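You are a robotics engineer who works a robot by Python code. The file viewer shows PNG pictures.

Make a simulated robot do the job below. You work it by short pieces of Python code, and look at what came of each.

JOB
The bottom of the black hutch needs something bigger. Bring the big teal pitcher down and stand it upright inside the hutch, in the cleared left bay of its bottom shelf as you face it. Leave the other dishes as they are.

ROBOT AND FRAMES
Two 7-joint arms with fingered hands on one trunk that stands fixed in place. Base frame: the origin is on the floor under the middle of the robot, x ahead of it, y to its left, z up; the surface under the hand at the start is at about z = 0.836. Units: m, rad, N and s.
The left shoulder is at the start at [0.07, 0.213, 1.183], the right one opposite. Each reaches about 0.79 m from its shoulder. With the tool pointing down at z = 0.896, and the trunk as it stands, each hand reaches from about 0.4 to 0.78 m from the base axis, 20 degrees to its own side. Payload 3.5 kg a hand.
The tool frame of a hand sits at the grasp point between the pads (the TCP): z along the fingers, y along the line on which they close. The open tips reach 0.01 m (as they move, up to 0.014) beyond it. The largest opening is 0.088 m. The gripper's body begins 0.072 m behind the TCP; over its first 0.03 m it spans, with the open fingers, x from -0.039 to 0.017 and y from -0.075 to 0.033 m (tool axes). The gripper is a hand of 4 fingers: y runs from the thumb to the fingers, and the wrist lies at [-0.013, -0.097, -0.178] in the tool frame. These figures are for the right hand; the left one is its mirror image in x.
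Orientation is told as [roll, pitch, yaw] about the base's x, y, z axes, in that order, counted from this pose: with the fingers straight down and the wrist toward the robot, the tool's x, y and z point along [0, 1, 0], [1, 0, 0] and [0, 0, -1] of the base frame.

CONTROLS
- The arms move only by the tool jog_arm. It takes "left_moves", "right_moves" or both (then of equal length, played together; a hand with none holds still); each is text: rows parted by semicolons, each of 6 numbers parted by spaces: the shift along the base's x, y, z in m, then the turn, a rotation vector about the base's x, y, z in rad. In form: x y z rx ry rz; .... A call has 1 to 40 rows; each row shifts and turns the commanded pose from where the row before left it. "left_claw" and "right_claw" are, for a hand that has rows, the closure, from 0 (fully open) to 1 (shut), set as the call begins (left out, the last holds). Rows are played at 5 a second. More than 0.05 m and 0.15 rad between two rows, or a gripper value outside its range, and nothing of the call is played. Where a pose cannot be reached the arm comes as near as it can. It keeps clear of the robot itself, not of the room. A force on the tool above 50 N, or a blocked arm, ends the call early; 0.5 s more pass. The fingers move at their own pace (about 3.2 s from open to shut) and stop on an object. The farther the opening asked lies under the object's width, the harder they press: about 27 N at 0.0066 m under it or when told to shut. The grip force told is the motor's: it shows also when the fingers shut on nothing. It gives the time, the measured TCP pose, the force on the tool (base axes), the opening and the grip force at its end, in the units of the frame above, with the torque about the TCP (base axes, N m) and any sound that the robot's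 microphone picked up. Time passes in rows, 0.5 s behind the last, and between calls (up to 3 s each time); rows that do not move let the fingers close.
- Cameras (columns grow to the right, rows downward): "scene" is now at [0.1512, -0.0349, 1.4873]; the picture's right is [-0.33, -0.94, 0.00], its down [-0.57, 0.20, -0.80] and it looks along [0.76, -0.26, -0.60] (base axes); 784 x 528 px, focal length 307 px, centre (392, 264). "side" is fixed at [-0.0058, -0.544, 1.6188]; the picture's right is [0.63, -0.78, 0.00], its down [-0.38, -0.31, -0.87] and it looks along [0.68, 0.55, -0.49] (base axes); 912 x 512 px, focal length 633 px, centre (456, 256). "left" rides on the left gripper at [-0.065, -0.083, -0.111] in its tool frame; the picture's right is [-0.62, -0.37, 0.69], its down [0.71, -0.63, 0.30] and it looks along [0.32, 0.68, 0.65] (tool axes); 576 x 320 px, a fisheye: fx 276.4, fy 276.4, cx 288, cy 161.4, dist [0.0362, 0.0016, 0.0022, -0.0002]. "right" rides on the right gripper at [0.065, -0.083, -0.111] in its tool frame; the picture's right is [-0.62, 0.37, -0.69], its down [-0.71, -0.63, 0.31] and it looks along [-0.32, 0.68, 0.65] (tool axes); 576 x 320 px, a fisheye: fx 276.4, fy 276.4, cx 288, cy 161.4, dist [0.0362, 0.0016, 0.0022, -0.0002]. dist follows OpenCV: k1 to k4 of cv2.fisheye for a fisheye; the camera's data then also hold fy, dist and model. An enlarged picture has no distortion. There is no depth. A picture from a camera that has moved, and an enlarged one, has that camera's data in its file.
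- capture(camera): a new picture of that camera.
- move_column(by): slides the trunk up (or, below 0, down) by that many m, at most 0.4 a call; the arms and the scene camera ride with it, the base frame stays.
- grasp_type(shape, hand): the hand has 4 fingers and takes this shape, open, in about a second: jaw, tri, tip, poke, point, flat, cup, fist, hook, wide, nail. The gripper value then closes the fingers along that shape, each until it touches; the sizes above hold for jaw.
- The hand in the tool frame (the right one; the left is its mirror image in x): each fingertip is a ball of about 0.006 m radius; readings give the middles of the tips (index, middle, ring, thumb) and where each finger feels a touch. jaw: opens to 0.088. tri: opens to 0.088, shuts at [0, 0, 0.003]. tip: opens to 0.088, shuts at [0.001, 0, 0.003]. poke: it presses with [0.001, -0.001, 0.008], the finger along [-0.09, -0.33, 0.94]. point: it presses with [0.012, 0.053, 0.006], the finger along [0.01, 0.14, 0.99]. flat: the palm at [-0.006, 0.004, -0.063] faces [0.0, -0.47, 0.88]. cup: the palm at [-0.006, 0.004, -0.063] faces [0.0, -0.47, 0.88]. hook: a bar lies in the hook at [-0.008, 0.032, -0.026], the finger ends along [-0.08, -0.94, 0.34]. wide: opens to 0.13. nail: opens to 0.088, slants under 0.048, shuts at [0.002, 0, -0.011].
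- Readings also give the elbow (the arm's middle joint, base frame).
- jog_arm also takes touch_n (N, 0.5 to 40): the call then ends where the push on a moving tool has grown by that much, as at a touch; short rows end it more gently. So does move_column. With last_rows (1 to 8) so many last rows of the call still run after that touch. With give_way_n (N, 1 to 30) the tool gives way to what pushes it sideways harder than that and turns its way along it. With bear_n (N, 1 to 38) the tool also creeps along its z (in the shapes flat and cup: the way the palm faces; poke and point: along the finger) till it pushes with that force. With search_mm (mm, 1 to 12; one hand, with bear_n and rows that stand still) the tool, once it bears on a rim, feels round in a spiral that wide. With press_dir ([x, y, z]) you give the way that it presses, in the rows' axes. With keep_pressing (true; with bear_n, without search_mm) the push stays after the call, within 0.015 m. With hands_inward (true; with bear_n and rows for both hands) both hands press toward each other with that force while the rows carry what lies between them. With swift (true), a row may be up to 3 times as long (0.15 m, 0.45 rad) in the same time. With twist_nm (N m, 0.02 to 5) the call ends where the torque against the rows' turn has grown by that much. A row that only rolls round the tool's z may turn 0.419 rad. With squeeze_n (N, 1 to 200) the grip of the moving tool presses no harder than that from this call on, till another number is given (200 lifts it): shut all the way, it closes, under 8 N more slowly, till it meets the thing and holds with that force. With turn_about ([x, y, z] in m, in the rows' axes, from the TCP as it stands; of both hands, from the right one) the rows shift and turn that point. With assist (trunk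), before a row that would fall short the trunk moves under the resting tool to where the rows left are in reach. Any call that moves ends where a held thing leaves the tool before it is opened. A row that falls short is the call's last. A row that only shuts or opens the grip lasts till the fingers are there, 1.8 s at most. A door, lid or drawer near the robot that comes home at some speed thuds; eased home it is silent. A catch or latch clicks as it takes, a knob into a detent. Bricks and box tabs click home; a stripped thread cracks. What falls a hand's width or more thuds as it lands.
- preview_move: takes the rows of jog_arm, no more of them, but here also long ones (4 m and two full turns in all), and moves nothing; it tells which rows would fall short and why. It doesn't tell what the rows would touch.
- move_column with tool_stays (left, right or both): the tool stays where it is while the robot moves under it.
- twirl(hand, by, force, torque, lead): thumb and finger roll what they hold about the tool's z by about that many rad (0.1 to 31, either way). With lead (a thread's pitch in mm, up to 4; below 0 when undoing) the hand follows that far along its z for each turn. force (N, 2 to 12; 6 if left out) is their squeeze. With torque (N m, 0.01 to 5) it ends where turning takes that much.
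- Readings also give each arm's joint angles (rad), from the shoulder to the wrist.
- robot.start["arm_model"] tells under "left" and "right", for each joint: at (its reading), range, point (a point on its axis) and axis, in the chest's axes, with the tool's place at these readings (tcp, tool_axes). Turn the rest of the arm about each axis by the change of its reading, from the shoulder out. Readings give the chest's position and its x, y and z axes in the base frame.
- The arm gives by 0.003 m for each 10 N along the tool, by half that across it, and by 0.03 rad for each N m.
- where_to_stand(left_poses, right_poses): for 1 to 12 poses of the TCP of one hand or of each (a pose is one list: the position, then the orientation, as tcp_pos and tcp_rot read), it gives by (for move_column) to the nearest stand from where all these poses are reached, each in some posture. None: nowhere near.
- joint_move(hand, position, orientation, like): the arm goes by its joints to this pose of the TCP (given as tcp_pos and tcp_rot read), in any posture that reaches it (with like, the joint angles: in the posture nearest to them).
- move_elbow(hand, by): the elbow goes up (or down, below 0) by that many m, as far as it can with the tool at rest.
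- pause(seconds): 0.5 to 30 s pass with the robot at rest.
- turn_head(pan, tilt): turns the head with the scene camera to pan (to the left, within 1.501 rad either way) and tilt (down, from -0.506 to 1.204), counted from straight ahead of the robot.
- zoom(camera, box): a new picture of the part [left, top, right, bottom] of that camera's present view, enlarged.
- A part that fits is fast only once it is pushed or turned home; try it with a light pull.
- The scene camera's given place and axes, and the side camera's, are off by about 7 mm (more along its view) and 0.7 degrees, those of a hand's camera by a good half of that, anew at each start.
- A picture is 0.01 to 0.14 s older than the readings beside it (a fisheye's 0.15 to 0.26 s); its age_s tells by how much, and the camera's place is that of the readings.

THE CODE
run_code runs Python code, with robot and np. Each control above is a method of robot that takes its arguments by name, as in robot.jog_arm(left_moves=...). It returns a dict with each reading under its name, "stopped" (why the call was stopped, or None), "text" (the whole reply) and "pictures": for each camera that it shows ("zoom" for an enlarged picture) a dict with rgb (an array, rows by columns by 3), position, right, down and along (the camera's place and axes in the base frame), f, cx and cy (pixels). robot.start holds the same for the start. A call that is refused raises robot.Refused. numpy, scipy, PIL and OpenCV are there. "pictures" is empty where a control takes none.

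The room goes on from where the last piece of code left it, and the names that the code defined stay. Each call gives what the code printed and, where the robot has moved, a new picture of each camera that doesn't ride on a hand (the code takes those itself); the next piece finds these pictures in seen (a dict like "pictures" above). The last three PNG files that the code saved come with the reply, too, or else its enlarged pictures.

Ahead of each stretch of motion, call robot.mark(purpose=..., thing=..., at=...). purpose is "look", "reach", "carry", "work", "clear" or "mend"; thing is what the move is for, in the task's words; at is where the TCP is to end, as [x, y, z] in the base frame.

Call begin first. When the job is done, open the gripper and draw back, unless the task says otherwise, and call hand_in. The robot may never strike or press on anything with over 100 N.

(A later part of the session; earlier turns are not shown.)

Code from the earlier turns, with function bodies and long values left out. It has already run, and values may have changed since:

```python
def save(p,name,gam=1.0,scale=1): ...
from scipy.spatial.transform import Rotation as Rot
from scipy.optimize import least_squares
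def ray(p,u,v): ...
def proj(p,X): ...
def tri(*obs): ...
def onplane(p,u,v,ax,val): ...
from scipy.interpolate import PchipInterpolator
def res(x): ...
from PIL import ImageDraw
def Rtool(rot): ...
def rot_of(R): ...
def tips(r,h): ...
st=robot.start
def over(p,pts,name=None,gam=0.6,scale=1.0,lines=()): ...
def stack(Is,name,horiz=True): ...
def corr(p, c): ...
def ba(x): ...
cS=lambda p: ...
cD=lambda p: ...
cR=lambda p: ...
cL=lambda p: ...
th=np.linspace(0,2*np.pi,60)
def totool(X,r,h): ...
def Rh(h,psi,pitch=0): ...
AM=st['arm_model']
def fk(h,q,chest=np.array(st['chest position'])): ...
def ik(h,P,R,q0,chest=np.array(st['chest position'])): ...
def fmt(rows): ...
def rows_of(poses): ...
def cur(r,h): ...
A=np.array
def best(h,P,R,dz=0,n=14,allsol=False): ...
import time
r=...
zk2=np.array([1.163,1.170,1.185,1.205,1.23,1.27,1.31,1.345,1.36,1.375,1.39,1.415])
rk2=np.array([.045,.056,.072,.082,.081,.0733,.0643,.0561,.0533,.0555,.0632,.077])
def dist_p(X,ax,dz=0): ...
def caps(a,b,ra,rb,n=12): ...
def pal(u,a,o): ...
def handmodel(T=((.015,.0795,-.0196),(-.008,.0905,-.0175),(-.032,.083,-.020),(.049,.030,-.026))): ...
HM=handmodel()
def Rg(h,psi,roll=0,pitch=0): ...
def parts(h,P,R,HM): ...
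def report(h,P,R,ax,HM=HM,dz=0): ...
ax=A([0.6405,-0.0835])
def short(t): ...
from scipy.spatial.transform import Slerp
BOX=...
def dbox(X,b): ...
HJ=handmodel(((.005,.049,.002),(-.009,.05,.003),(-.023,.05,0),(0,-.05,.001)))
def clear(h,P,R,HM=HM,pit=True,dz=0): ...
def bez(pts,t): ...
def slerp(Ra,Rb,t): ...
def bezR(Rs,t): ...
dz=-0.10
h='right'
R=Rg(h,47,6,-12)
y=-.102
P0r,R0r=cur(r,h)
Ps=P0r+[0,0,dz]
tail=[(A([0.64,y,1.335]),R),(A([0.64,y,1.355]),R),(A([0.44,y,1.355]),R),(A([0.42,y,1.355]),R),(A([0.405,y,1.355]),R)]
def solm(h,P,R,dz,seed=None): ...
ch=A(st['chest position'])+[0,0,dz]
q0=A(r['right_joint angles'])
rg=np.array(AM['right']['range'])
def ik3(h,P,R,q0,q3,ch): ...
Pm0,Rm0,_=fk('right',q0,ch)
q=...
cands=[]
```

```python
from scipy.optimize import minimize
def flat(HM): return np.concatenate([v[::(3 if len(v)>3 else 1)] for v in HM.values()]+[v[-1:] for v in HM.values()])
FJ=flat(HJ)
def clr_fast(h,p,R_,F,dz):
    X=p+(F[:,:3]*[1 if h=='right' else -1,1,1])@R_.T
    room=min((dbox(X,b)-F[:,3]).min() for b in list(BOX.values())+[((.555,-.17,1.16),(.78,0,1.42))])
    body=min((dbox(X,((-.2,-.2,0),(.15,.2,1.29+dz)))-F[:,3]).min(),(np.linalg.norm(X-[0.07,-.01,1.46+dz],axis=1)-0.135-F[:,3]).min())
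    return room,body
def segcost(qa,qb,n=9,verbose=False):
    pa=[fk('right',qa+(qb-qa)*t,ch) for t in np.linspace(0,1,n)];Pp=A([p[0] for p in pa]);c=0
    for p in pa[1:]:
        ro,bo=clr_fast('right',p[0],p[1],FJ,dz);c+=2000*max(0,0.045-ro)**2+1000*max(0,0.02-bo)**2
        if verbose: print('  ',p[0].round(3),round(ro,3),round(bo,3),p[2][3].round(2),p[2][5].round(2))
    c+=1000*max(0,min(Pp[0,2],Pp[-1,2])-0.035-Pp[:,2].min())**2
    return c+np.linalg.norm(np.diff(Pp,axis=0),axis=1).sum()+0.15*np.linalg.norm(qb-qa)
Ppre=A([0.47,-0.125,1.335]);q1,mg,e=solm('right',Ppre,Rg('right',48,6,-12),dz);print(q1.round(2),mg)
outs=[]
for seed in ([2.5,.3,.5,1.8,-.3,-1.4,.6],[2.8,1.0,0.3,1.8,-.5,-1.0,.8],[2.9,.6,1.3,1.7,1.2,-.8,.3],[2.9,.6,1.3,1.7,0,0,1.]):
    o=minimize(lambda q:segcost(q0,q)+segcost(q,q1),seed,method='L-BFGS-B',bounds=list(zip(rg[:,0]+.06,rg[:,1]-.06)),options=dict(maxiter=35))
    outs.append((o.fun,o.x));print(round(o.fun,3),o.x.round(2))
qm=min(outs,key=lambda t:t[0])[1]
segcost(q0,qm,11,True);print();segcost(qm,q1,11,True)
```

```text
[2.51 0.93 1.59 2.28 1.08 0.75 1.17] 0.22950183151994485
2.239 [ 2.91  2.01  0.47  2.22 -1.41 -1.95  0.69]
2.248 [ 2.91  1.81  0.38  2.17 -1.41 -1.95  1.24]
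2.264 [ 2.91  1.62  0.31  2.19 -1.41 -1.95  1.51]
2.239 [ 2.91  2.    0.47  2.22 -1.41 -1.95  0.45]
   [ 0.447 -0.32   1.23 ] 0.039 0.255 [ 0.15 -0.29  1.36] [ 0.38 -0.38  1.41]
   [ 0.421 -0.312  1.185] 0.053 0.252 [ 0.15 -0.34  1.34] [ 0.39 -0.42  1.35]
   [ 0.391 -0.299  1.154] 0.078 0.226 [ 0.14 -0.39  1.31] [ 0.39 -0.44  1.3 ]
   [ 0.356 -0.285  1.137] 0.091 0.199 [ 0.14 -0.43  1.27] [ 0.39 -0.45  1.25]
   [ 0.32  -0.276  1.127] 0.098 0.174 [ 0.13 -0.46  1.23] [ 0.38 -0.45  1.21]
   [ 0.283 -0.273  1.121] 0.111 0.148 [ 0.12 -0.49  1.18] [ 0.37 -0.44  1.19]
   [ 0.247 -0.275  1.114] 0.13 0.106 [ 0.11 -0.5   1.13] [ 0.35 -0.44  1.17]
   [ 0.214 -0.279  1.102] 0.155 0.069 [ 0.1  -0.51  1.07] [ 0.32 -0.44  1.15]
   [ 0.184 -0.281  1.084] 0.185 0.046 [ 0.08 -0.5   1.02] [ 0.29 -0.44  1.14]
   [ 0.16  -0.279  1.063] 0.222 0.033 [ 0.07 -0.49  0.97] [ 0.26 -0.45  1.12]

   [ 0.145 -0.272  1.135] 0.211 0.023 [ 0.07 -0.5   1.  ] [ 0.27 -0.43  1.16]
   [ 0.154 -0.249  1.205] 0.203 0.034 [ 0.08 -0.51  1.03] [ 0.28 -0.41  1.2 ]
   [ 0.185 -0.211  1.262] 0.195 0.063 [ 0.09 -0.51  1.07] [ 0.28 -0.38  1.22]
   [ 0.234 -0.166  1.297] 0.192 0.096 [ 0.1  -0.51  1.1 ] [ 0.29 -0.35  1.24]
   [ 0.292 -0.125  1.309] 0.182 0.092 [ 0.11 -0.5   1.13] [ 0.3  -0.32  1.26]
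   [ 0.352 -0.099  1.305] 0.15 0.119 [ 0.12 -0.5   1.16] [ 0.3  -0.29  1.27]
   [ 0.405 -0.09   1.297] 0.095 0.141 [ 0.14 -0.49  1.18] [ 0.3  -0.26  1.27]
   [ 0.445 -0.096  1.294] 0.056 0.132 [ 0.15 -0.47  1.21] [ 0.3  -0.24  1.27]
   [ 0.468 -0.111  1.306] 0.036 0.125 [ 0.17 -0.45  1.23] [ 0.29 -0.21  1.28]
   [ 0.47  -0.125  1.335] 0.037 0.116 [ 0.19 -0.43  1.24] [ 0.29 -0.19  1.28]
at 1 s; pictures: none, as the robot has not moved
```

```python
def segcost(qa,qb,n=8,verbose=False,m=0.036):
    pa=[fk('right',qa+(qb-qa)*t,ch) for t in np.linspace(0,1,n)];Pp=A([p[0] for p in pa]);c=0
    for p in pa[1:]:
        ro,bo=clr_fast('right',p[0],p[1],FJ,dz);c+=2000*max(0,m-ro)**2+1000*max(0,0.03-bo)**2
        if verbose: print('  ',p[0].round(3),rot_of(p[1]).round(2),round(ro,3),round(bo,3),p[2][3].round(2),p[2][5].round(2))
    c+=1000*max(0,min(Pp[0,2],Pp[-1,2])-0.035-Pp[:,2].min())**2
    ang=sum(Rot.from_matrix(b[1]@a[1].T).magnitude() for a,b in zip(pa[:-1],pa[1:]))
    return c+np.linalg.norm(np.diff(Pp,axis=0),axis=1).sum()+0.04*np.linalg.norm(qb-qa)+0.1*ang
t0=time.time()
seed=np.r_[[2.9,.5,.6,1.3,1.0,-1.9,-1.0],[2.8,1.1,1.5,2.1,1.35,-.4,.3]]
o=minimize(lambda q:segcost(q0,q[:7],10)+segcost(q[:7],q[7:],6)+segcost(q[7:],q1,5),seed,method='L-BFGS-B',bounds=list(zip(rg[:,0]+.06,rg[:,1]-.06))*2,options=dict(maxiter=50))
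print(o.fun,o.x.reshape(2,7).round(2),time.time()-t0)
qa,qb=o.x[:7],o.x[7:]
segcost(q0,qa,11,True);print();segcost(qa,qb,7,True);print();segcost(qb,q1,7,True)
```

```text
0.9685066470283794 [[ 2.91  0.68  0.08  1.15 -0.71 -1.81  0.88]
 [ 2.9   1.4   1.15  2.23  0.57 -0.18  0.6 ]] 7.9613823890686035
   [ 0.465 -0.314  1.275] [ 0.07  0.06 -0.02] 0.033 0.242 [ 0.15 -0.25  1.37] [ 0.38 -0.34  1.46]
   [ 0.463 -0.315  1.263] [ 0.14  0.13 -0.04] 0.035 0.253 [ 0.15 -0.27  1.36] [ 0.39 -0.35  1.45]
   [ 0.46  -0.315  1.252] [ 0.21  0.19 -0.04] 0.036 0.263 [ 0.15 -0.29  1.36] [ 0.4  -0.36  1.44]
   [ 0.455 -0.314  1.242] [ 0.28  0.26 -0.04] 0.035 0.273 [ 0.15 -0.31  1.35] [ 0.4  -0.37  1.43]
   [ 0.449 -0.313  1.235] [ 0.34  0.33 -0.03] 0.036 0.275 [ 0.15 -0.32  1.35] [ 0.41 -0.38  1.42]
   [ 0.442 -0.311  1.23 ] [ 0.4   0.4  -0.02] 0.039 0.269 [ 0.15 -0.34  1.34] [ 0.41 -0.39  1.41]
   [ 0.433 -0.311  1.227] [0.47 0.46 0.01] 0.044 0.263 [ 0.15 -0.35  1.33] [ 0.42 -0.4   1.41]
   [ 0.423 -0.311  1.226] [0.53 0.52 0.05] 0.05 0.256 [ 0.15 -0.37  1.32] [ 0.42 -0.41  1.4 ]
   [ 0.412 -0.312  1.226] [0.59 0.58 0.09] 0.058 0.25 [ 0.15 -0.38  1.31] [ 0.42 -0.42  1.4 ]
   [ 0.4   -0.315  1.228] [0.66 0.63 0.14] 0.065 0.244 [ 0.15 -0.4   1.3 ] [ 0.42 -0.43  1.39]

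   [ 0.42  -0.252  1.242] [1.03 0.51 0.31] 0.045 0.242 [ 0.15 -0.42  1.28] [ 0.42 -0.42  1.36]
   [ 0.429 -0.204  1.264] [1.28 0.39 0.35] 0.035 0.245 [ 0.14 -0.44  1.26] [ 0.42 -0.39  1.34]
   [ 0.429 -0.17   1.285] [1.43 0.29 0.31] 0.045 0.222 [ 0.13 -0.46  1.24] [ 0.4  -0.37  1.32]
   [ 0.421 -0.149  1.298] [1.51 0.21 0.2 ] 0.066 0.2 [ 0.12 -0.48  1.21] [ 0.36 -0.34  1.32]
   [ 0.41  -0.145  1.303] [1.53 0.1  0.04] 0.085 0.183 [ 0.11 -0.49  1.18] [ 0.32 -0.33  1.31]
   [ 0.397 -0.158  1.303] [ 1.53 -0.04 -0.17] 0.098 0.157 [ 0.1  -0.5   1.15] [ 0.27 -0.32  1.29]

   [ 0.421 -0.156  1.303] [ 1.54 -0.01 -0.3 ] 0.079 0.148 [ 0.11 -0.49  1.17] [ 0.28 -0.3   1.29]
   [ 0.441 -0.153  1.304] [ 1.56  0.01 -0.42] 0.061 0.14 [ 0.12 -0.48  1.19] [ 0.28 -0.28  1.29]
   [ 0.456 -0.15   1.308] [ 1.6   0.   -0.53] 0.048 0.132 [ 0.14 -0.47  1.21] [ 0.28 -0.25  1.29]
   [ 0.466 -0.144  1.315] [ 1.64 -0.02 -0.62] 0.04 0.126 [ 0.15 -0.46  1.22] [ 0.29 -0.23  1.29]
   [ 0.471 -0.136  1.324] [ 1.71 -0.05 -0.69] 0.037 0.122 [ 0.17 -0.45  1.23] [ 0.29 -0.21  1.28]
   [ 0.47  -0.125  1.335] [ 1.79 -0.09 -0.73] 0.037 0.116 [ 0.19 -0.43  1.24] [ 0.29 -0.19  1.28]
at 1 s; pictures: none, as the robot has not moved
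```

```python
from scipy.interpolate import CubicSpline
def jpath(qs,n):
    qs=A(qs);d=np.r_[0,np.cumsum(np.linalg.norm(np.diff(qs,axis=0),axis=1))];d/=d[-1]
    f=PchipInterpolator(d,qs);return [f(t) for t in np.linspace(0,1,n)]
for dzz in (-0.08,-0.10,-0.12):
  for pitch in (-8,-14):
    R=Rg('right',48,6,pitch);e=dz-dzz
    tail=[(A([0.64,y,1.335+e]),R),(A([0.64,y,1.355+e]),R),(A([0.44,y,1.355+e]),R),(A([0.42,y,1.355+e]),R),(A([0.405,y,1.355+e]),R)]
    ps=[(Ps,R0r)]+[fk('right',q,ch)[:2] for q in jpath([q0,qa,qb,q1],19)[1:]]
    print(dzz,pitch,min(clear('right',*p,HJ) for p in ps),short(robot.preview_move(right_moves=fmt(rows_of(ps+tail)))['text']))
```

```text
-0.08 -8 (0.028, 'index', 'post') every row is in reach
-0.08 -14 (0.028, 'index', 'post') every row is in reach
-0.1 -8 (0.028, 'index', 'post') every row is in reach
-0.1 -14 (0.028, 'index', 'post') every row is in reach
-0.12 -8 (0.028, 'index', 'post') every row is in reach
-0.12 -14 (0.028, 'index', 'post') every row is in reach
at 1 s; pictures: scene, side
```

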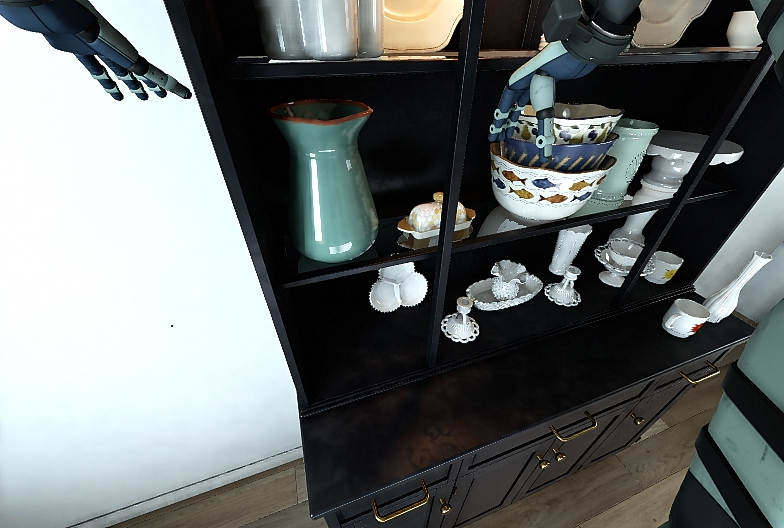

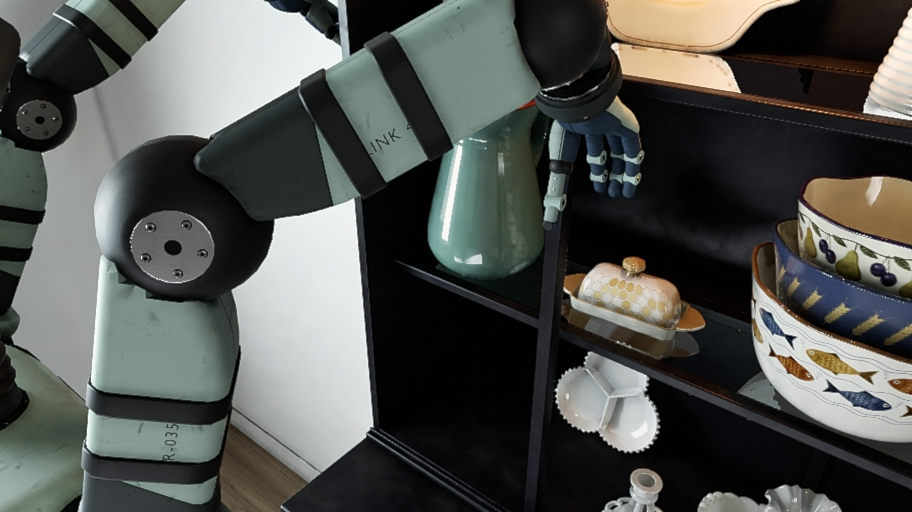

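```python
for psi,roll,pitch,dx,z in [(46,6,-10,0.012,1.325),(46,8,-10,0.012,1.328),(48,8,-10,0.012,1.328),(48,8,-10,0.018,1.328),(46,8,-10,0.006,1.328),(46,8,-10,0.012,1.334)]:
    print(psi,roll,pitch,dx,z,report('right',A([ax[0]+dx,ax[1]-0.016,z]),Rg('right',psi,roll,pitch),ax))
PlS,RlS=cur(r,'left');PlS=PlS+[0,0,dz]
RL=Rg('left',46,8,-10);RR=Rg('right',46,8,-10);yl=-0.0675
tailL=[(A([0.65,yl,1.328]),RL),(A([0.65,yl,1.348]),RL),(A([0.45,yl,1.348]),RL),(A([0.43,yl,1.348]),RL),(A([0.415,yl,1.348]),RL)]
for nm,Rm in dict(mid=slerp(RlS,RL,.5),a=Rg('left',90,-40,0),b=Rg('left',100,-30,0),c=Rg('left',75,-40,0)).items():
  for c1,c2 in [((0.44,0.14,1.30),(0.39,0.0,1.30)),((0.42,0.15,1.29),(0.41,0.02,1.30))]:
    ps=[(bez([PlS,c1,c2,[0.44,-0.06,1.328]],t),bezR([RlS,Rm,RL],t)) for t in np.linspace(0,1,19)]
    print(nm,c1,min(clear('left',*p) for p in ps[1:]),min(clear('left',*p) for p in ps[5:]),short(robot.preview_move(left_moves=fmt(rows_of(ps+tailL)))['text']))
```

```text
46 6 -10 0.012 1.325 {'thumb': (-1.6, 106.0, 1.351, 0.068), 'index': (10.2, 103.0, 1.322, 0.093), 'middle': (5.9, 96.0, 1.306, 0.096), 'ring': (-0.5, 97.0, 1.288, 0.09), 'palm': (-5.7, 108.0, 1.284, 0.089), 'wrist': (10.0, 147.0, 1.288, 0.114), 'cam': (59.4, 161.0, 1.363, 0.069)}
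46 8 -10 0.012 1.328 {'thumb': (-0.4, 111.0, 1.348, 0.068), 'index': (10.4, 103.0, 1.322, 0.093), 'middle': (5.6, 96.0, 1.307, 0.096), 'ring': (-1.5, 97.0, 1.289, 0.089), 'palm': (-6.7, 108.0, 1.285, 0.089), 'wrist': (9.7, 148.0, 1.29, 0.113), 'cam': (58.9, 160.0, 1.365, 0.071)}
48 8 -10 0.012 1.328 {'thumb': (0.1, 110.0, 1.348, 0.071), 'index': (10.9, 102.0, 1.323, 0.091), 'middle': (6.2, 94.0, 1.307, 0.094), 'ring': (-0.8, 95.0, 1.289, 0.087), 'palm': (-5.9, 107.0, 1.285, 0.09), 'wrist': (10.3, 145.0, 1.289, 0.12), 'cam': (59.8, 158.0, 1.364, 0.076)}
48 8 -10 0.018 1.328 {'thumb': (-1.7, 105.0, 1.348, 0.071), 'index': (9.9, 97.0, 1.323, 0.091), 'middle': (5.9, 90.0, 1.307, 0.094), 'ring': (-1.1, 90.0, 1.289, 0.087), 'palm': (-7.5, 106.0, 1.285, 0.09), 'wrist': (5.5, 144.0, 1.289, 0.12), 'cam': (54.9, 157.0, 1.364, 0.076)}
46 8 -10 0.006 1.328 {'thumb': (1.2, 94.0, 1.366, 0.068), 'index': (11.5, 103.0, 1.324, 0.093), 'middle': (6.4, 100.0, 1.307, 0.096), 'ring': (-0.6, 96.0, 1.29, 0.089), 'palm': (-4.9, 106.0, 1.286, 0.089), 'wrist': (14.8, 149.0, 1.29, 0.113), 'cam': (63.8, 161.0, 1.365, 0.071)}
46 8 -10 0.012 1.334 {'thumb': (-0.1, 82.0, 1.377, 0.068), 'index': (11.8, 103.0, 1.328, 0.093), 'middle': (6.9, 96.0, 1.313, 0.096), 'ring': (-0.2, 97.0, 1.295, 0.089), 'palm': (-5.3, 108.0, 1.291, 0.089), 'wrist': (11.0, 148.0, 1.296, 0.113), 'cam': (56.0, 160.0, 1.371, 0.071)}
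mid (0.44, 0.14, 1.3) (0.018, 'thumb', 'side') (0.026, 'thumb', 'side') every row is in reach
mid (0.42, 0.15, 1.29) (0.02, 'thumb', 'side') (0.023, 'middle', 'side') every row is in reach
a (0.44, 0.14, 1.3) (0.017, 'middle', 'side') (0.017, 'middle', 'side') every row is in reach
a (0.42, 0.15, 1.29) (0.015, 'middle', 'side') (0.015, 'middle', 'side') every row is in reach
b (0.44, 0.14, 1.3) (0.011, 'middle', 'side') (0.011, 'middle', 'side') every row is in reach
b (0.42, 0.15, 1.29) (0.01, 'middle', 'side') (0.01, 'middle', 'side') every row is in reach
c (0.44, 0.14, 1.3) (0.018, 'thumb', 'side') (0.025, 'middle', 'side') every row is in reach
c (0.42, 0.15, 1.29) (0.019, 'thumb', 'side') (0.021, 'middle', 'side') every row is in reach
at 1 s; pictures: scene, side
```

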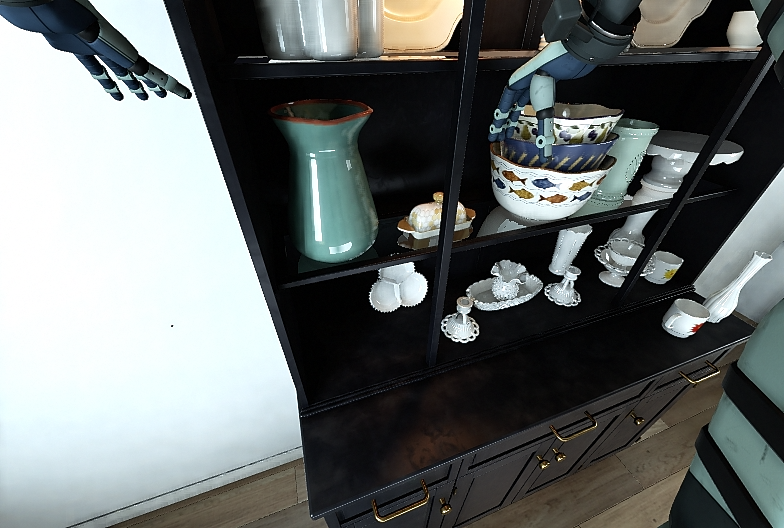

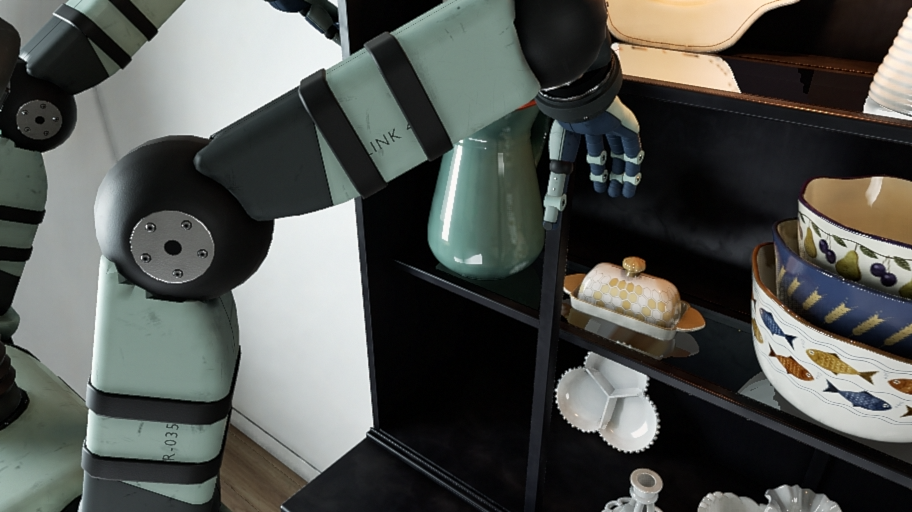

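```python
def show(r,keys=('tcp_pos','tcp_rot','force','ft_torque','elbow','joint angles')):
    print('t',r['t'],'stopped',r['stopped'],'chest',r.get('chest position'))
    for h in ('left','right'): print(h,*[f"{k}={r.get(h+'_'+k)}" for k in keys])
    for l in r['text'].split('\n'):
        if any(w in l for w in ('touch','sound','short','click','thud')): print('  >>',l)
robot.mark(purpose='reach',thing='big teal pitcher',at=[0.645,-0.084,1.33])
r=robot.move_column(by=-0.09);show(r);print(r['chest axes'])
dzo=r['chest position'][2]-(1.1833+dz)
RL=Rg('left',47,2,-8);RR=Rg('right',47,2,-8)
def resample(ps,n,ease=True):
    d=np.r_[0,np.cumsum([np.hypot(np.linalg.norm(b[0]-a[0])/0.05,Rot.from_matrix(b[1]@a[1].T).magnitude()/0.15)+1e-9 for a,b in zip(ps[:-1],ps[1:])])];d/=d[-1]
    v=np.minimum(1,np.minimum(np.arange(n)+1,n-np.arange(n))/3.) if ease else np.ones(n)
    ts_=np.clip(np.r_[0,np.cumsum(v)/v.sum()],0,1);sl=Slerp(d,Rot.from_matrix([p[1] for p in ps]));Pp=A([p[0] for p in ps])
    return [(A([np.interp(t,d,Pp[:,i]) for i in range(3)]),sl(t).as_matrix()) for t in ts_]
q1,mg,e=solm('right',A([0.44,-0.125,1.33-dzo]),RR,dz,seed=q1)
pr=[cur(r,'right')]+[(fk('right',q,ch)[0]+[0,0,dzo],fk('right',q,ch)[1]) for q in jpath([q0,qa,qb,q1],41)[2:-1]]+[(A([0.44,-0.125,1.33]),RR)]
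PlS,RlS=cur(r,'left')
pl=[(bez([PlS,(0.43,0.15,1.31),(0.385,0.0,1.305),[0.44,-0.056,1.33]],t),slerp(RlS,RL,t)) for t in np.linspace(0,1,41)]
pr=resample(pr,26);pl=resample(pl,26)
print([clear('right',*p,HJ)[0] for p in pr]);print([clear('left',*p)[0] for p in pl])
def hh(a,b,Ha=HM,Hb=HM):
    Fa,Fb=flat(Ha),flat(Hb);Xa=a[0]+(Fa[:,:3]*[-1,1,1])@a[1].T;Xb=b[0]+Fb[:,:3]@b[1].T
    return round(float((np.linalg.norm(Xa[:,None]-Xb[None],axis=2)-Fa[:,3][:,None]-Fb[:,3][None]).min()),3)
print([hh(a,b,HM,HJ) for a,b in zip(pl,pr)])
print(max(np.linalg.norm(x[3:]) for x in rows_of(pr)+rows_of(pl)))
print(short(robot.preview_move(left_moves=fmt(rows_of(pl)),right_moves=fmt(rows_of(pr)))['text']))
```

```text
t 2.6 stopped None chest [0.0027, -0.0016, 1.0923]
left tcp_pos=[0.5475, 0.1203, 1.3396] tcp_rot=[0.001, 0.003, 0.0] force=[0.1, -0.2, -0.6] ft_torque=[-0.01, 0.0, 0.0] elbow=[0.2079, 0.1818, 1.353] joint angles=[2.756, -0.112, 0.04, 0.681, -0.147, -1.424, 0.262]
right tcp_pos=[0.4682, -0.3115, 1.2985] tcp_rot=[0.001, 0.002, 0.002] force=[0.4, -0.2, 0.4] ft_torque=[0.0, 0.0, -0.01] elbow=[0.1442, -0.2353, 1.384] joint angles=[2.965, 0.009, -0.71, 1.114, -1.168, -1.03, 0.574]
[[1.0, 0.0, -0.0026], [0.0, 1.0, 0.0008], [0.0026, -0.0008, 1.0]]
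[0.029, 0.032, 0.038, 0.04, 0.041, 0.045, 0.052, 0.061, 0.065, 0.067, 0.068, 0.07, 0.067, 0.065, 0.069, 0.076, 0.087, 0.097, 0.102, 0.104, 0.099, 0.087, 0.075, 0.068, 0.072, 0.085, 0.094]
[0.012, 0.014, 0.017, 0.021, 0.023, 0.025, 0.025, 0.028, 0.032, 0.038, 0.044, 0.047, 0.044, 0.042, 0.04, 0.039, 0.039, 0.038, 0.036, 0.034, 0.032, 0.032, 0.03, 0.028, 0.026, 0.025, 0.025]
[0.261, 0.266, 0.275, 0.291, 0.307, 0.324, 0.341, 0.358, 0.372, 0.38, 0.363, 0.336, 0.307, 0.278, 0.247, 0.217, 0.191, 0.175, 0.168, 0.167, 0.162, 0.157, 0.145, 0.128, 0.101, 0.076, 0.063]
0.14046897494397703
every row is in reach
at 3 s; pictures: scene, side
```

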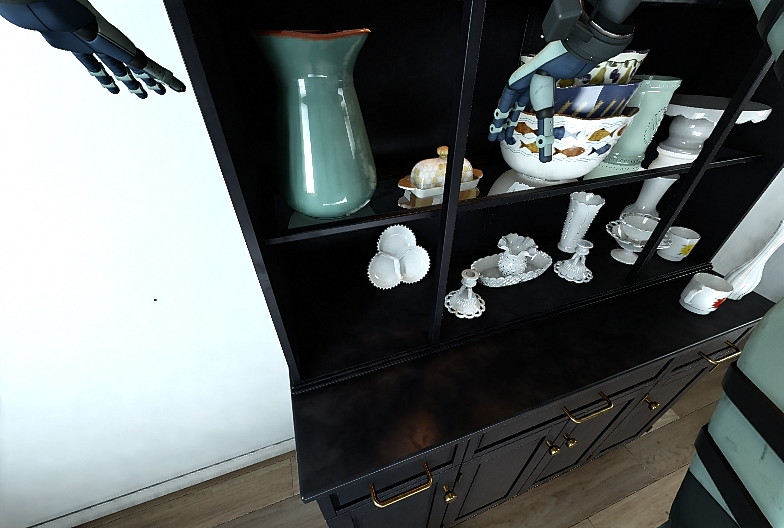

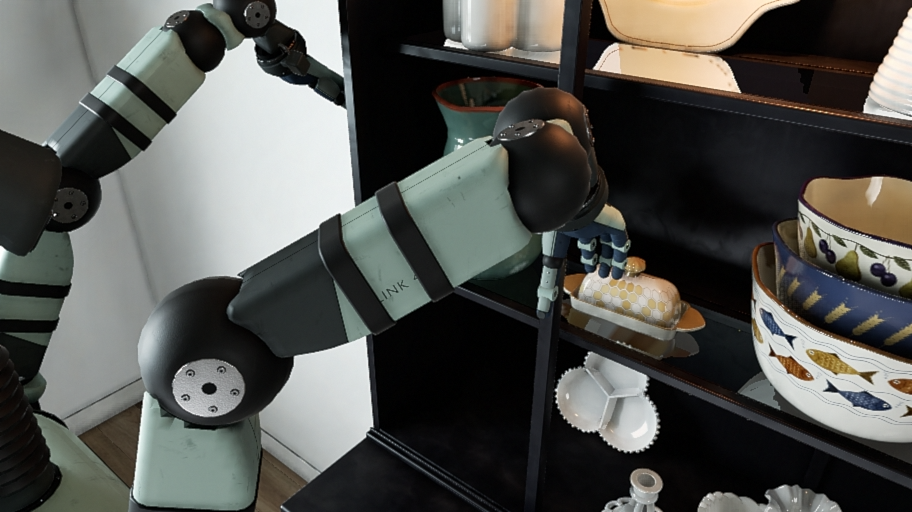

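```python
y1=robot.zoom(camera='scene',box=[200,10,440,240])['pictures']['zoom']
cl3=robot.capture(camera='left')['pictures']['left'];cr3=robot.capture(camera='right')['pictures']['right'];r3=r
S3=robot.capture(camera='scene')['pictures']['scene']
robot.mark(purpose='reach',thing='big teal pitcher',at=[0.44,-0.09,1.33])
r=robot.jog_arm(left_moves=fmt(rows_of(pl)),right_moves=fmt(rows_of(pr)));show(r)
CMD={'left':pl[-1],'right':pr[-1]}
if r['stopped'] is None:
    r=robot.grasp_type(shape='cup',hand='right');show(r,('tcp_pos','tcp_rot','fingertips'))
print(rot_of(RL),rot_of(RR))
rings=[np.c_[ax[0]+r_*np.cos(th),ax[1]+r_*np.sin(th),z+0*th] for z,r_ in zip(zk2,rk2)]
cl4=robot.capture(camera='left')['pictures']['left'];cr4=robot.capture(camera='right')['pictures']['right']
over(cS(y1),[],'a.png',scale=1.5,lines=rings)
edge=[np.c_[np.full(30,.522),np.full(30,yy),np.linspace(.9,1.6,30)] for yy in (.037,.051,-.25,-.27)]
over(cL(cl4),tips(r,'left'),'b.png',scale=2,lines=rings+edge);over(cR(cr4),tips(r,'right'),'c.png',scale=2,lines=rings+edge)
```

```text
t 10.1 stopped None chest [0.0025, -0.0007, 1.0929]
left tcp_pos=[0.4385, -0.0561, 1.3272] tcp_rot=[-1.692, -0.077, 0.754] force=[-0.4, 0.1, 0.6] ft_torque=[-0.01, 0.01, 0.0] elbow=[0.1529, 0.2208, 1.3789] joint angles=[2.887, 0.122, 1.347, 2.07, 1.346, 0.543, 1.929]
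right tcp_pos=[0.4402, -0.1216, 1.3308] tcp_rot=[1.694, -0.074, -0.758] force=[-0.4, 0.0, 0.2] ft_torque=[-0.02, 0.01, -0.02] elbow=[0.1566, -0.4201, 1.2866] joint angles=[2.733, 0.871, 1.489, 2.379, 1.267, 0.59, 1.414]
t 11.0 stopped None chest [0.0026, -0.0009, 1.0929]
left tcp_pos=[0.4387, -0.0566, 1.3271] tcp_rot=[-1.692, -0.077, 0.754] fingertips=[[-0.0158, 0.0812, -0.0213], [0.0082, 0.0901, -0.0169], [0.0322, 0.0838, -0.0231], [-0.0464, 0.0343, -0.0299]]
right tcp_pos=[0.4404, -0.122, 1.3305] tcp_rot=[1.694, -0.072, -0.758] fingertips=[[0.0158, 0.0815, -0.0208], [-0.008, 0.0916, -0.0187], [-0.0322, 0.0832, -0.0223], [0.0476, 0.0286, -0.0266]]
[-1.69165095 -0.07829496  0.75278976] [ 1.69165095 -0.07829496 -0.75278976]
at 11 s; pictures: scene, side, a.png, b.png, c.png
```

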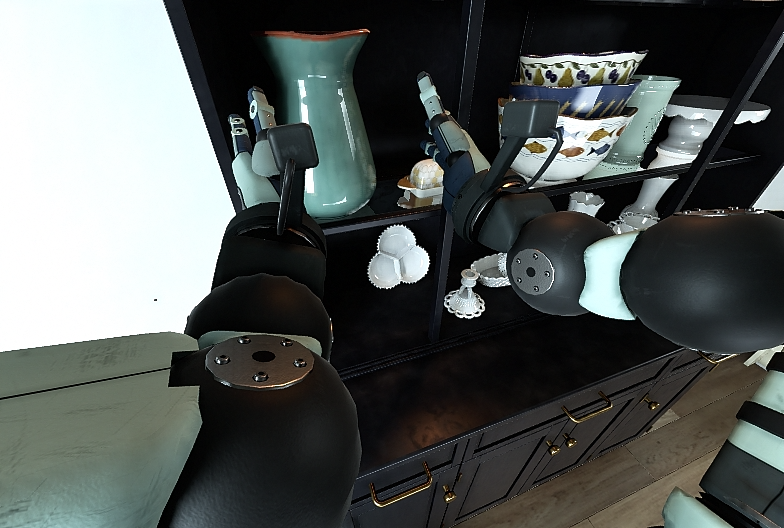

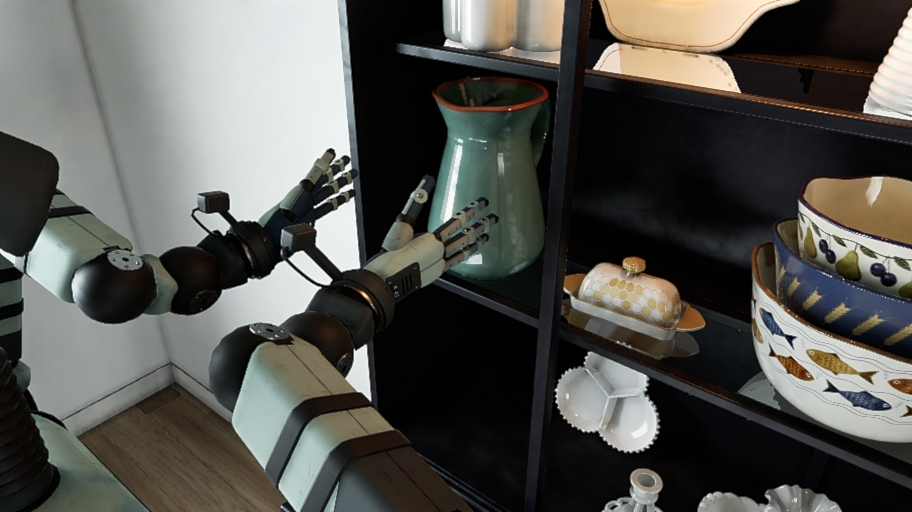

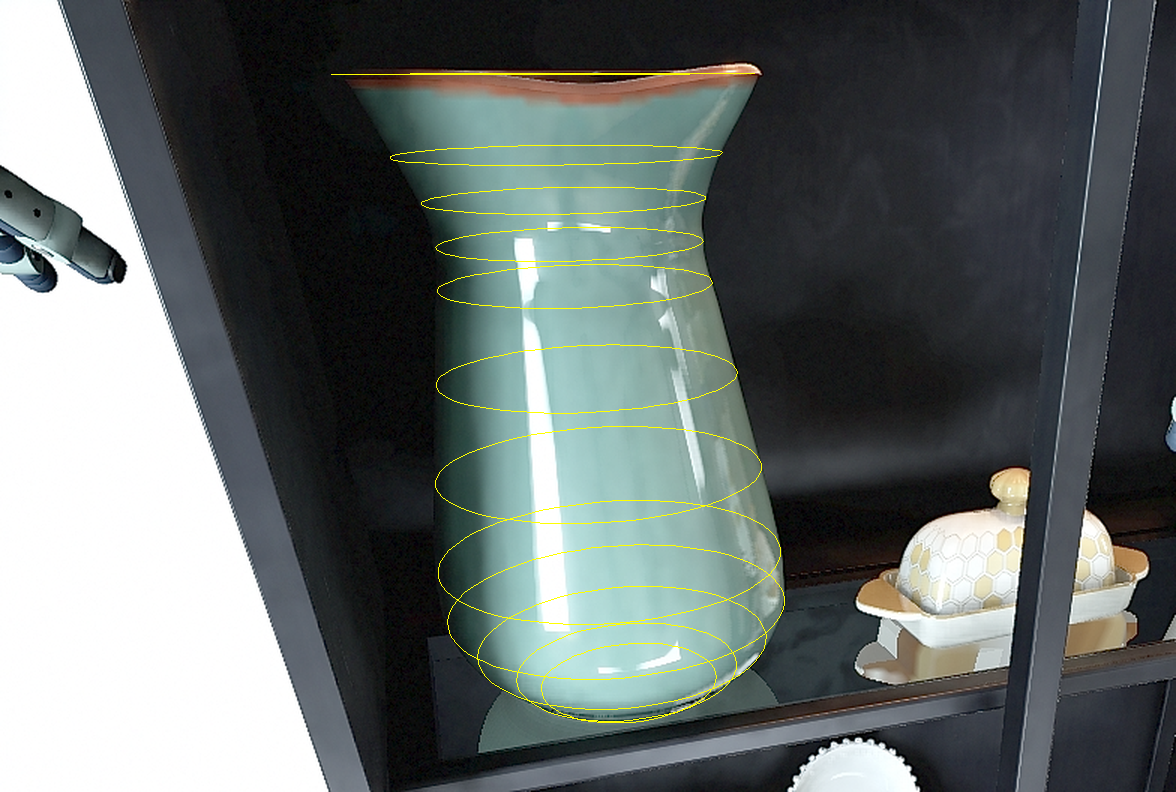

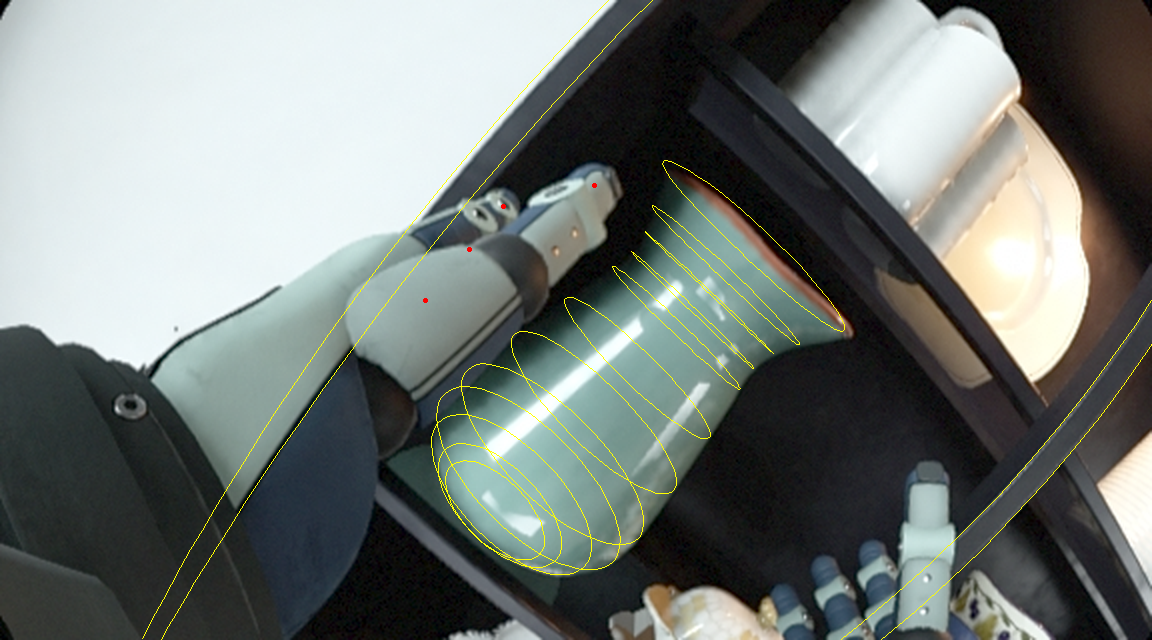

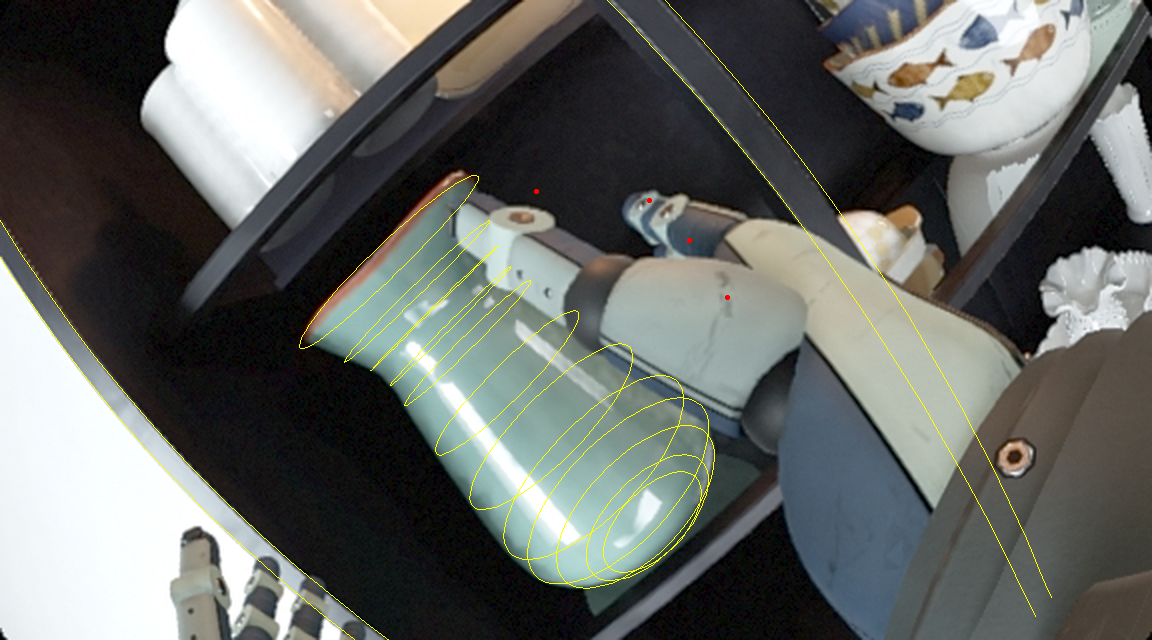

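```python
w1=robot.zoom(camera='side',box=[400,55,600,185])['pictures']['zoom']
w2=robot.zoom(camera='side',box=[190,130,530,330])['pictures']['zoom']
over(cD(w1),[],'a.png',scale=1.5,lines=rings[-5:])
HM=handmodel(((.0158,.0812,-.0213),(-.0082,.0905,-.0175),(-.0322,.0838,-.0231),(.0464,.0343,-.0299)))
def drawhand(p,r,name,scale=1.5,hands=('left','right'),lines=()):
    I=over(p,[],scale=scale,lines=lines);d=ImageDraw.Draw(I)
    for h in hands:
        for k,(X,r_) in parts(h,*cur(r,h),HM).items():
            for x_,rr_ in list(zip(X,r_))[::-3]:
                u,v=proj(p,x_)[0]*scale;q_=rr_*p['f']*scale/((x_-p['position'])@p['along']);d.ellipse([u-q_,v-q_,u+q_,v+q_],outline='red')
    I.save(name)
drawhand(cD(w2),r,'b.png');save(w2,'c.png',0.6,1.5)
for psi,roll,pitch,dx,z in [(47,2,-8,0.005,1.33),(47,-2,-8,0.005,1.33),(49,-2,-8,0.005,1.33),(49,-2,-8,0.0,1.333),(49,0,-6,0.0,1.333),(51,0,-6,0.0,1.333),(51,0,-6,-0.008,1.333)]:
    print(psi,roll,pitch,dx,z,report('right',A([ax[0]+dx,ax[1]-0.014,z]),Rg('right',psi,roll,pitch),ax,HM))
```

```text
47 2 -8 0.005 1.33 {'thumb': (-0.8, 93.0, 1.371, 0.067), 'index': (12.4, 104.0, 1.334, 0.091), 'middle': (8.7, 101.0, 1.317, 0.094), 'ring': (3.6, 98.0, 1.299, 0.093), 'palm': (-0.3, 107.0, 1.296, 0.087), 'wrist': (19.7, 149.0, 1.3, 0.116), 'cam': (57.0, 163.0, 1.374, 0.065)}
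47 -2 -8 0.005 1.33 {'thumb': (-4.9, 87.0, 1.378, 0.066), 'index': (12.9, 99.0, 1.34, 0.09), 'middle': (10.4, 102.0, 1.321, 0.095), 'ring': (6.5, 98.0, 1.303, 0.095), 'palm': (2.7, 107.0, 1.3, 0.088), 'wrist': (21.2, 149.0, 1.304, 0.117), 'cam': (55.3, 165.0, 1.376, 0.06)}
49 -2 -8 0.005 1.33 {'thumb': (-5.1, 85.0, 1.378, 0.069), 'index': (13.1, 98.0, 1.34, 0.089), 'middle': (10.8, 100.0, 1.321, 0.093), 'ring': (6.9, 96.0, 1.303, 0.093), 'palm': (3.2, 105.0, 1.3, 0.089), 'wrist': (21.9, 147.0, 1.304, 0.124), 'cam': (55.5, 163.0, 1.376, 0.065)}
49 -2 -8 0.0 1.333 {'thumb': (-6.7, 90.0, 1.381, 0.069), 'index': (14.7, 101.0, 1.343, 0.089), 'middle': (12.2, 99.0, 1.325, 0.093), 'ring': (8.3, 100.0, 1.306, 0.093), 'palm': (5.3, 109.0, 1.303, 0.089), 'wrist': (26.7, 148.0, 1.307, 0.124), 'cam': (58.4, 164.0, 1.379, 0.065)}
49 0 -6 0.0 1.333 {'thumb': (-4.4, 88.0, 1.38, 0.069), 'index': (14.5, 101.0, 1.341, 0.089), 'middle': (11.5, 99.0, 1.324, 0.093), 'ring': (7.1, 96.0, 1.305, 0.092), 'palm': (4.4, 109.0, 1.302, 0.088), 'wrist': (27.5, 148.0, 1.309, 0.124), 'cam': (55.7, 162.0, 1.383, 0.068)}
51 0 -6 0.0 1.333 {'thumb': (-4.7, 87.0, 1.38, 0.072), 'index': (14.6, 99.0, 1.341, 0.088), 'middle': (11.7, 97.0, 1.324, 0.091), 'ring': (7.3, 94.0, 1.305, 0.091), 'palm': (4.7, 108.0, 1.302, 0.089), 'wrist': (28.0, 146.0, 1.309, 0.13), 'cam': (56.0, 161.0, 1.384, 0.073)}
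51 0 -6 -0.008 1.333 {'thumb': (-4.5, 94.0, 1.38, 0.072), 'index': (15.6, 95.0, 1.344, 0.088), 'middle': (12.6, 98.0, 1.325, 0.091), 'ring': (8.1, 95.0, 1.305, 0.091), 'palm': (7.5, 113.0, 1.302, 0.089), 'wrist': (34.6, 148.0, 1.309, 0.13), 'cam': (63.0, 162.0, 1.384, 0.073)}
at 11 s; pictures: a.png, b.png, c.png
```

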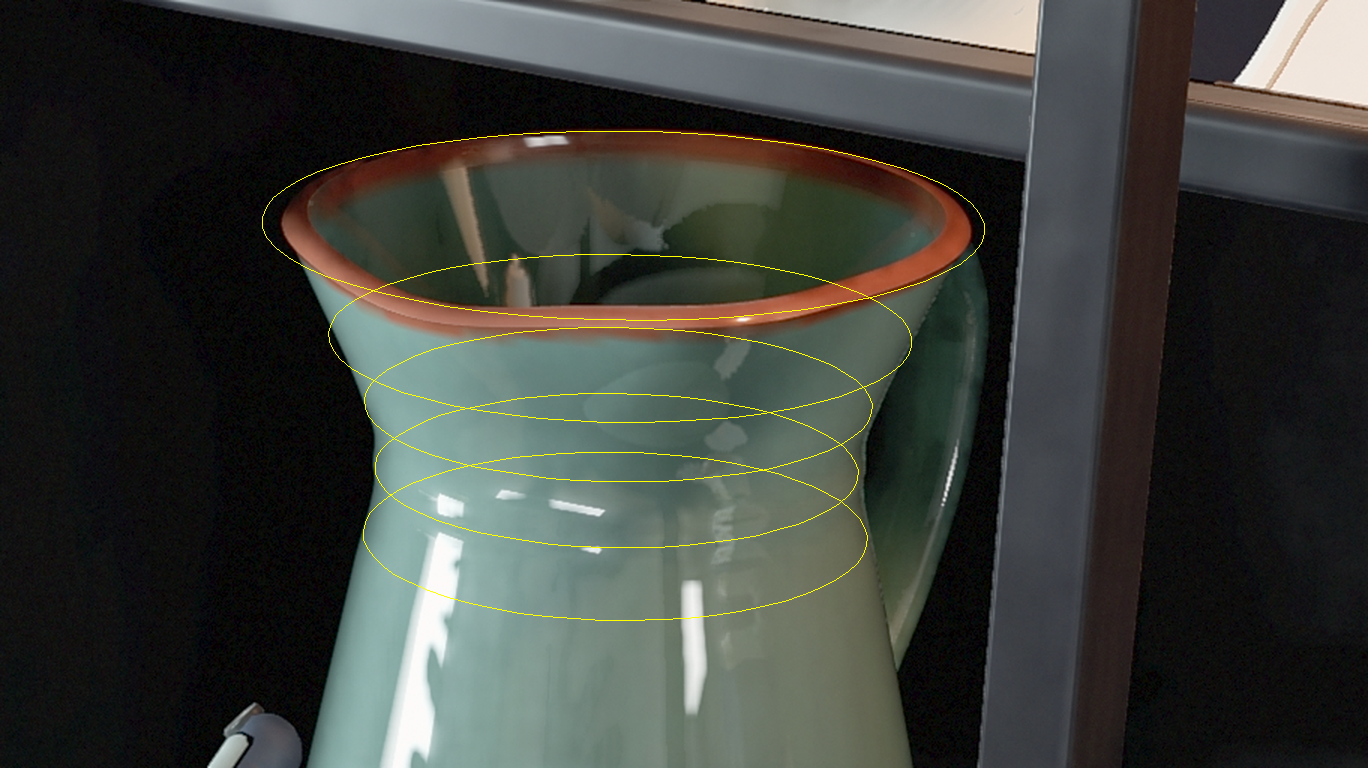

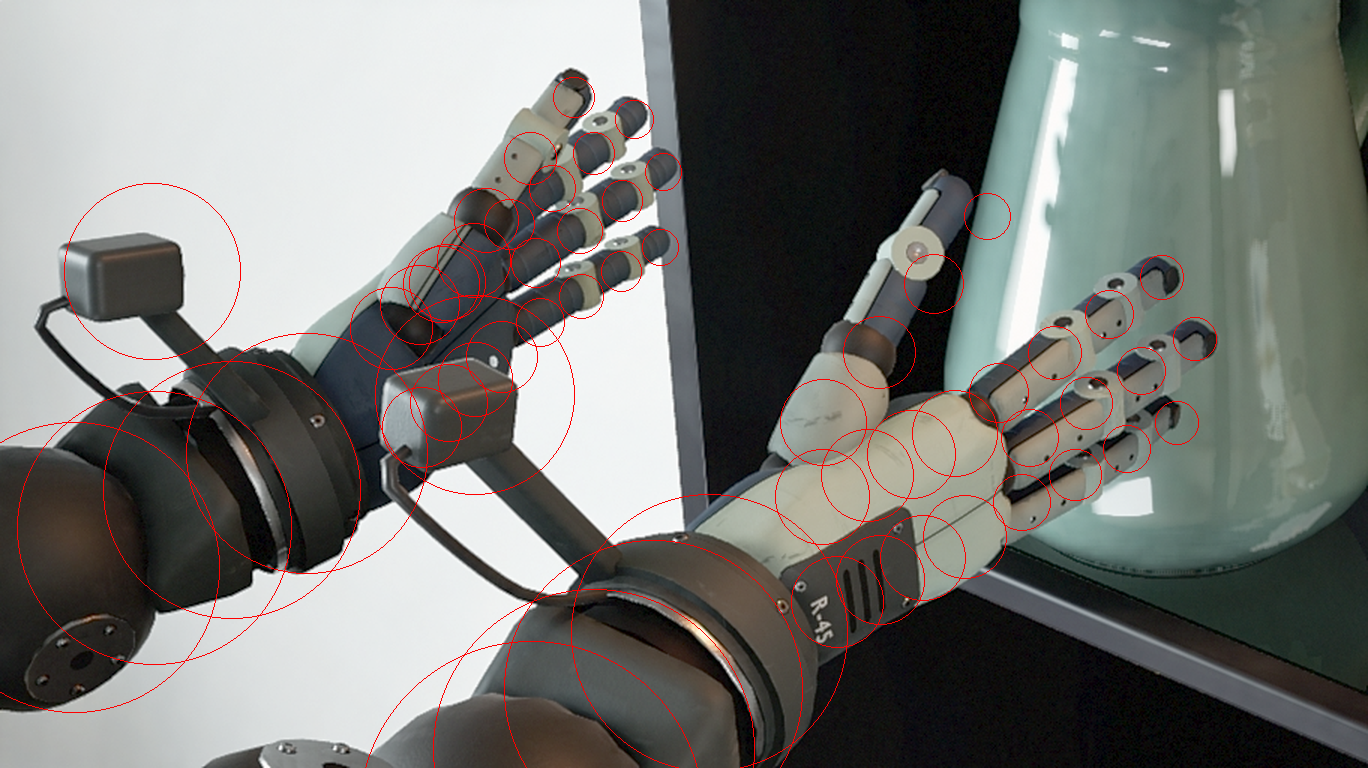

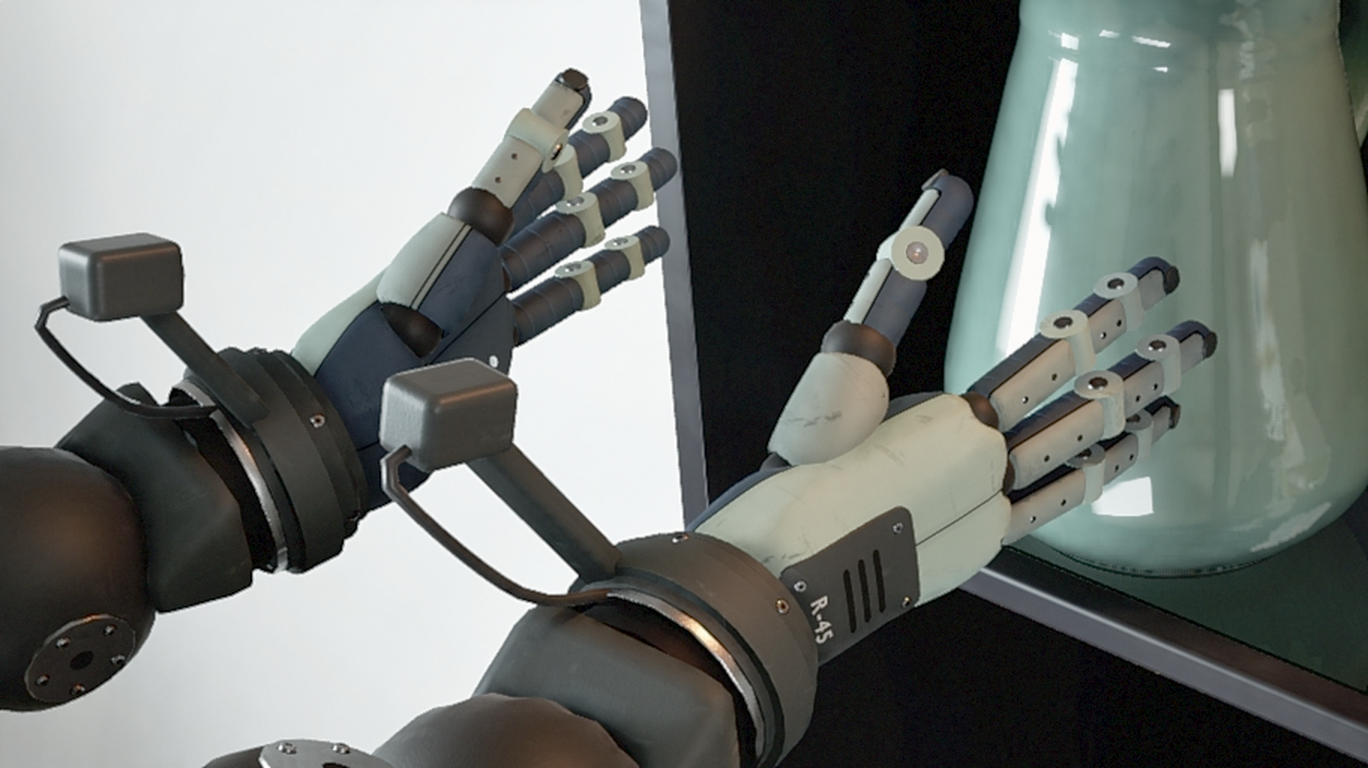

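```python
def line(a,b,n,ease=True): return resample([a,b],n,ease)
def go(pl,pr,**kw):
    global r
    r=robot.jog_arm(left_moves=fmt(rows_of(pl)),right_moves=fmt(rows_of(pr)),**kw)
    CMD['left'],CMD['right']=pl[-1],pr[-1];return r
RL=Rg('left',48,0,-8);RR=Rg('right',48,0,-8)
pl=line(CMD['left'],(A([0.535,-0.059,1.332]),RL),6);pr=line(CMD['right'],(A([0.535,-0.115,1.331]),RR),6)
print([clear('left',*p,HM) for p in pl],clear('left',A([0.644,-0.059,1.331]),RL,HM,pit=False))
robot.mark(purpose='reach',thing='big teal pitcher',at=[0.644,-0.084,1.331])
go(pl,pr,left_claw=0.15,right_claw=0.15);show(r,('tcp_pos','tcp_rot','force','elbow','fingertips','finger_gap'))
w2=robot.zoom(camera='side',box=[260,60,600,300])['pictures']['zoom'];save(w2,'a.png',0.6,1.5)
cl4=robot.capture(camera='left')['pictures']['left'];cr4=robot.capture(camera='right')['pictures']['right']
over(cL(cl4),tips(r,'left'),'b.png',scale=2,lines=rings+edge);over(cR(cr4),tips(r,'right'),'c.png',scale=2,lines=rings+edge)
```

```text
[(0.025, 'middle', 'side'), (0.019, 'middle', 'side'), (0.013, 'middle', 'side'), (0.014, 'middle', 'side'), (0.015, 'middle', 'side'), (0.015, 'middle', 'side'), (0.015, 'middle', 'side')] (0.005, 'wrist', 'side')
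t 12.8 stopped None chest [0.0024, -0.0008, 1.0923]
left tcp_pos=[0.5347, -0.0576, 1.3301] tcp_rot=[-1.667, -0.101, 0.744] force=[-0.7, 0.5, 0.1] elbow=[0.2166, 0.2366, 1.3503] fingertips=[[-0.0151, 0.0798, -0.0197], [0.0082, 0.0879, -0.016], [0.0309, 0.0813, -0.0198], [-0.0448, 0.0341, -0.0286]] finger_gap=0.0474
right tcp_pos=[0.5333, -0.116, 1.331] tcp_rot=[1.665, -0.101, -0.737] force=[0.4, 1.0, 0.8] elbow=[0.2028, -0.4164, 1.261] fingertips=[[0.0145, 0.0798, -0.0185], [-0.007, 0.0888, -0.0151], [-0.0309, 0.0808, -0.0189], [0.0455, 0.0342, -0.0297]] finger_gap=0.0544
at 13 s; pictures: scene, side, a.png, b.png, c.png
```

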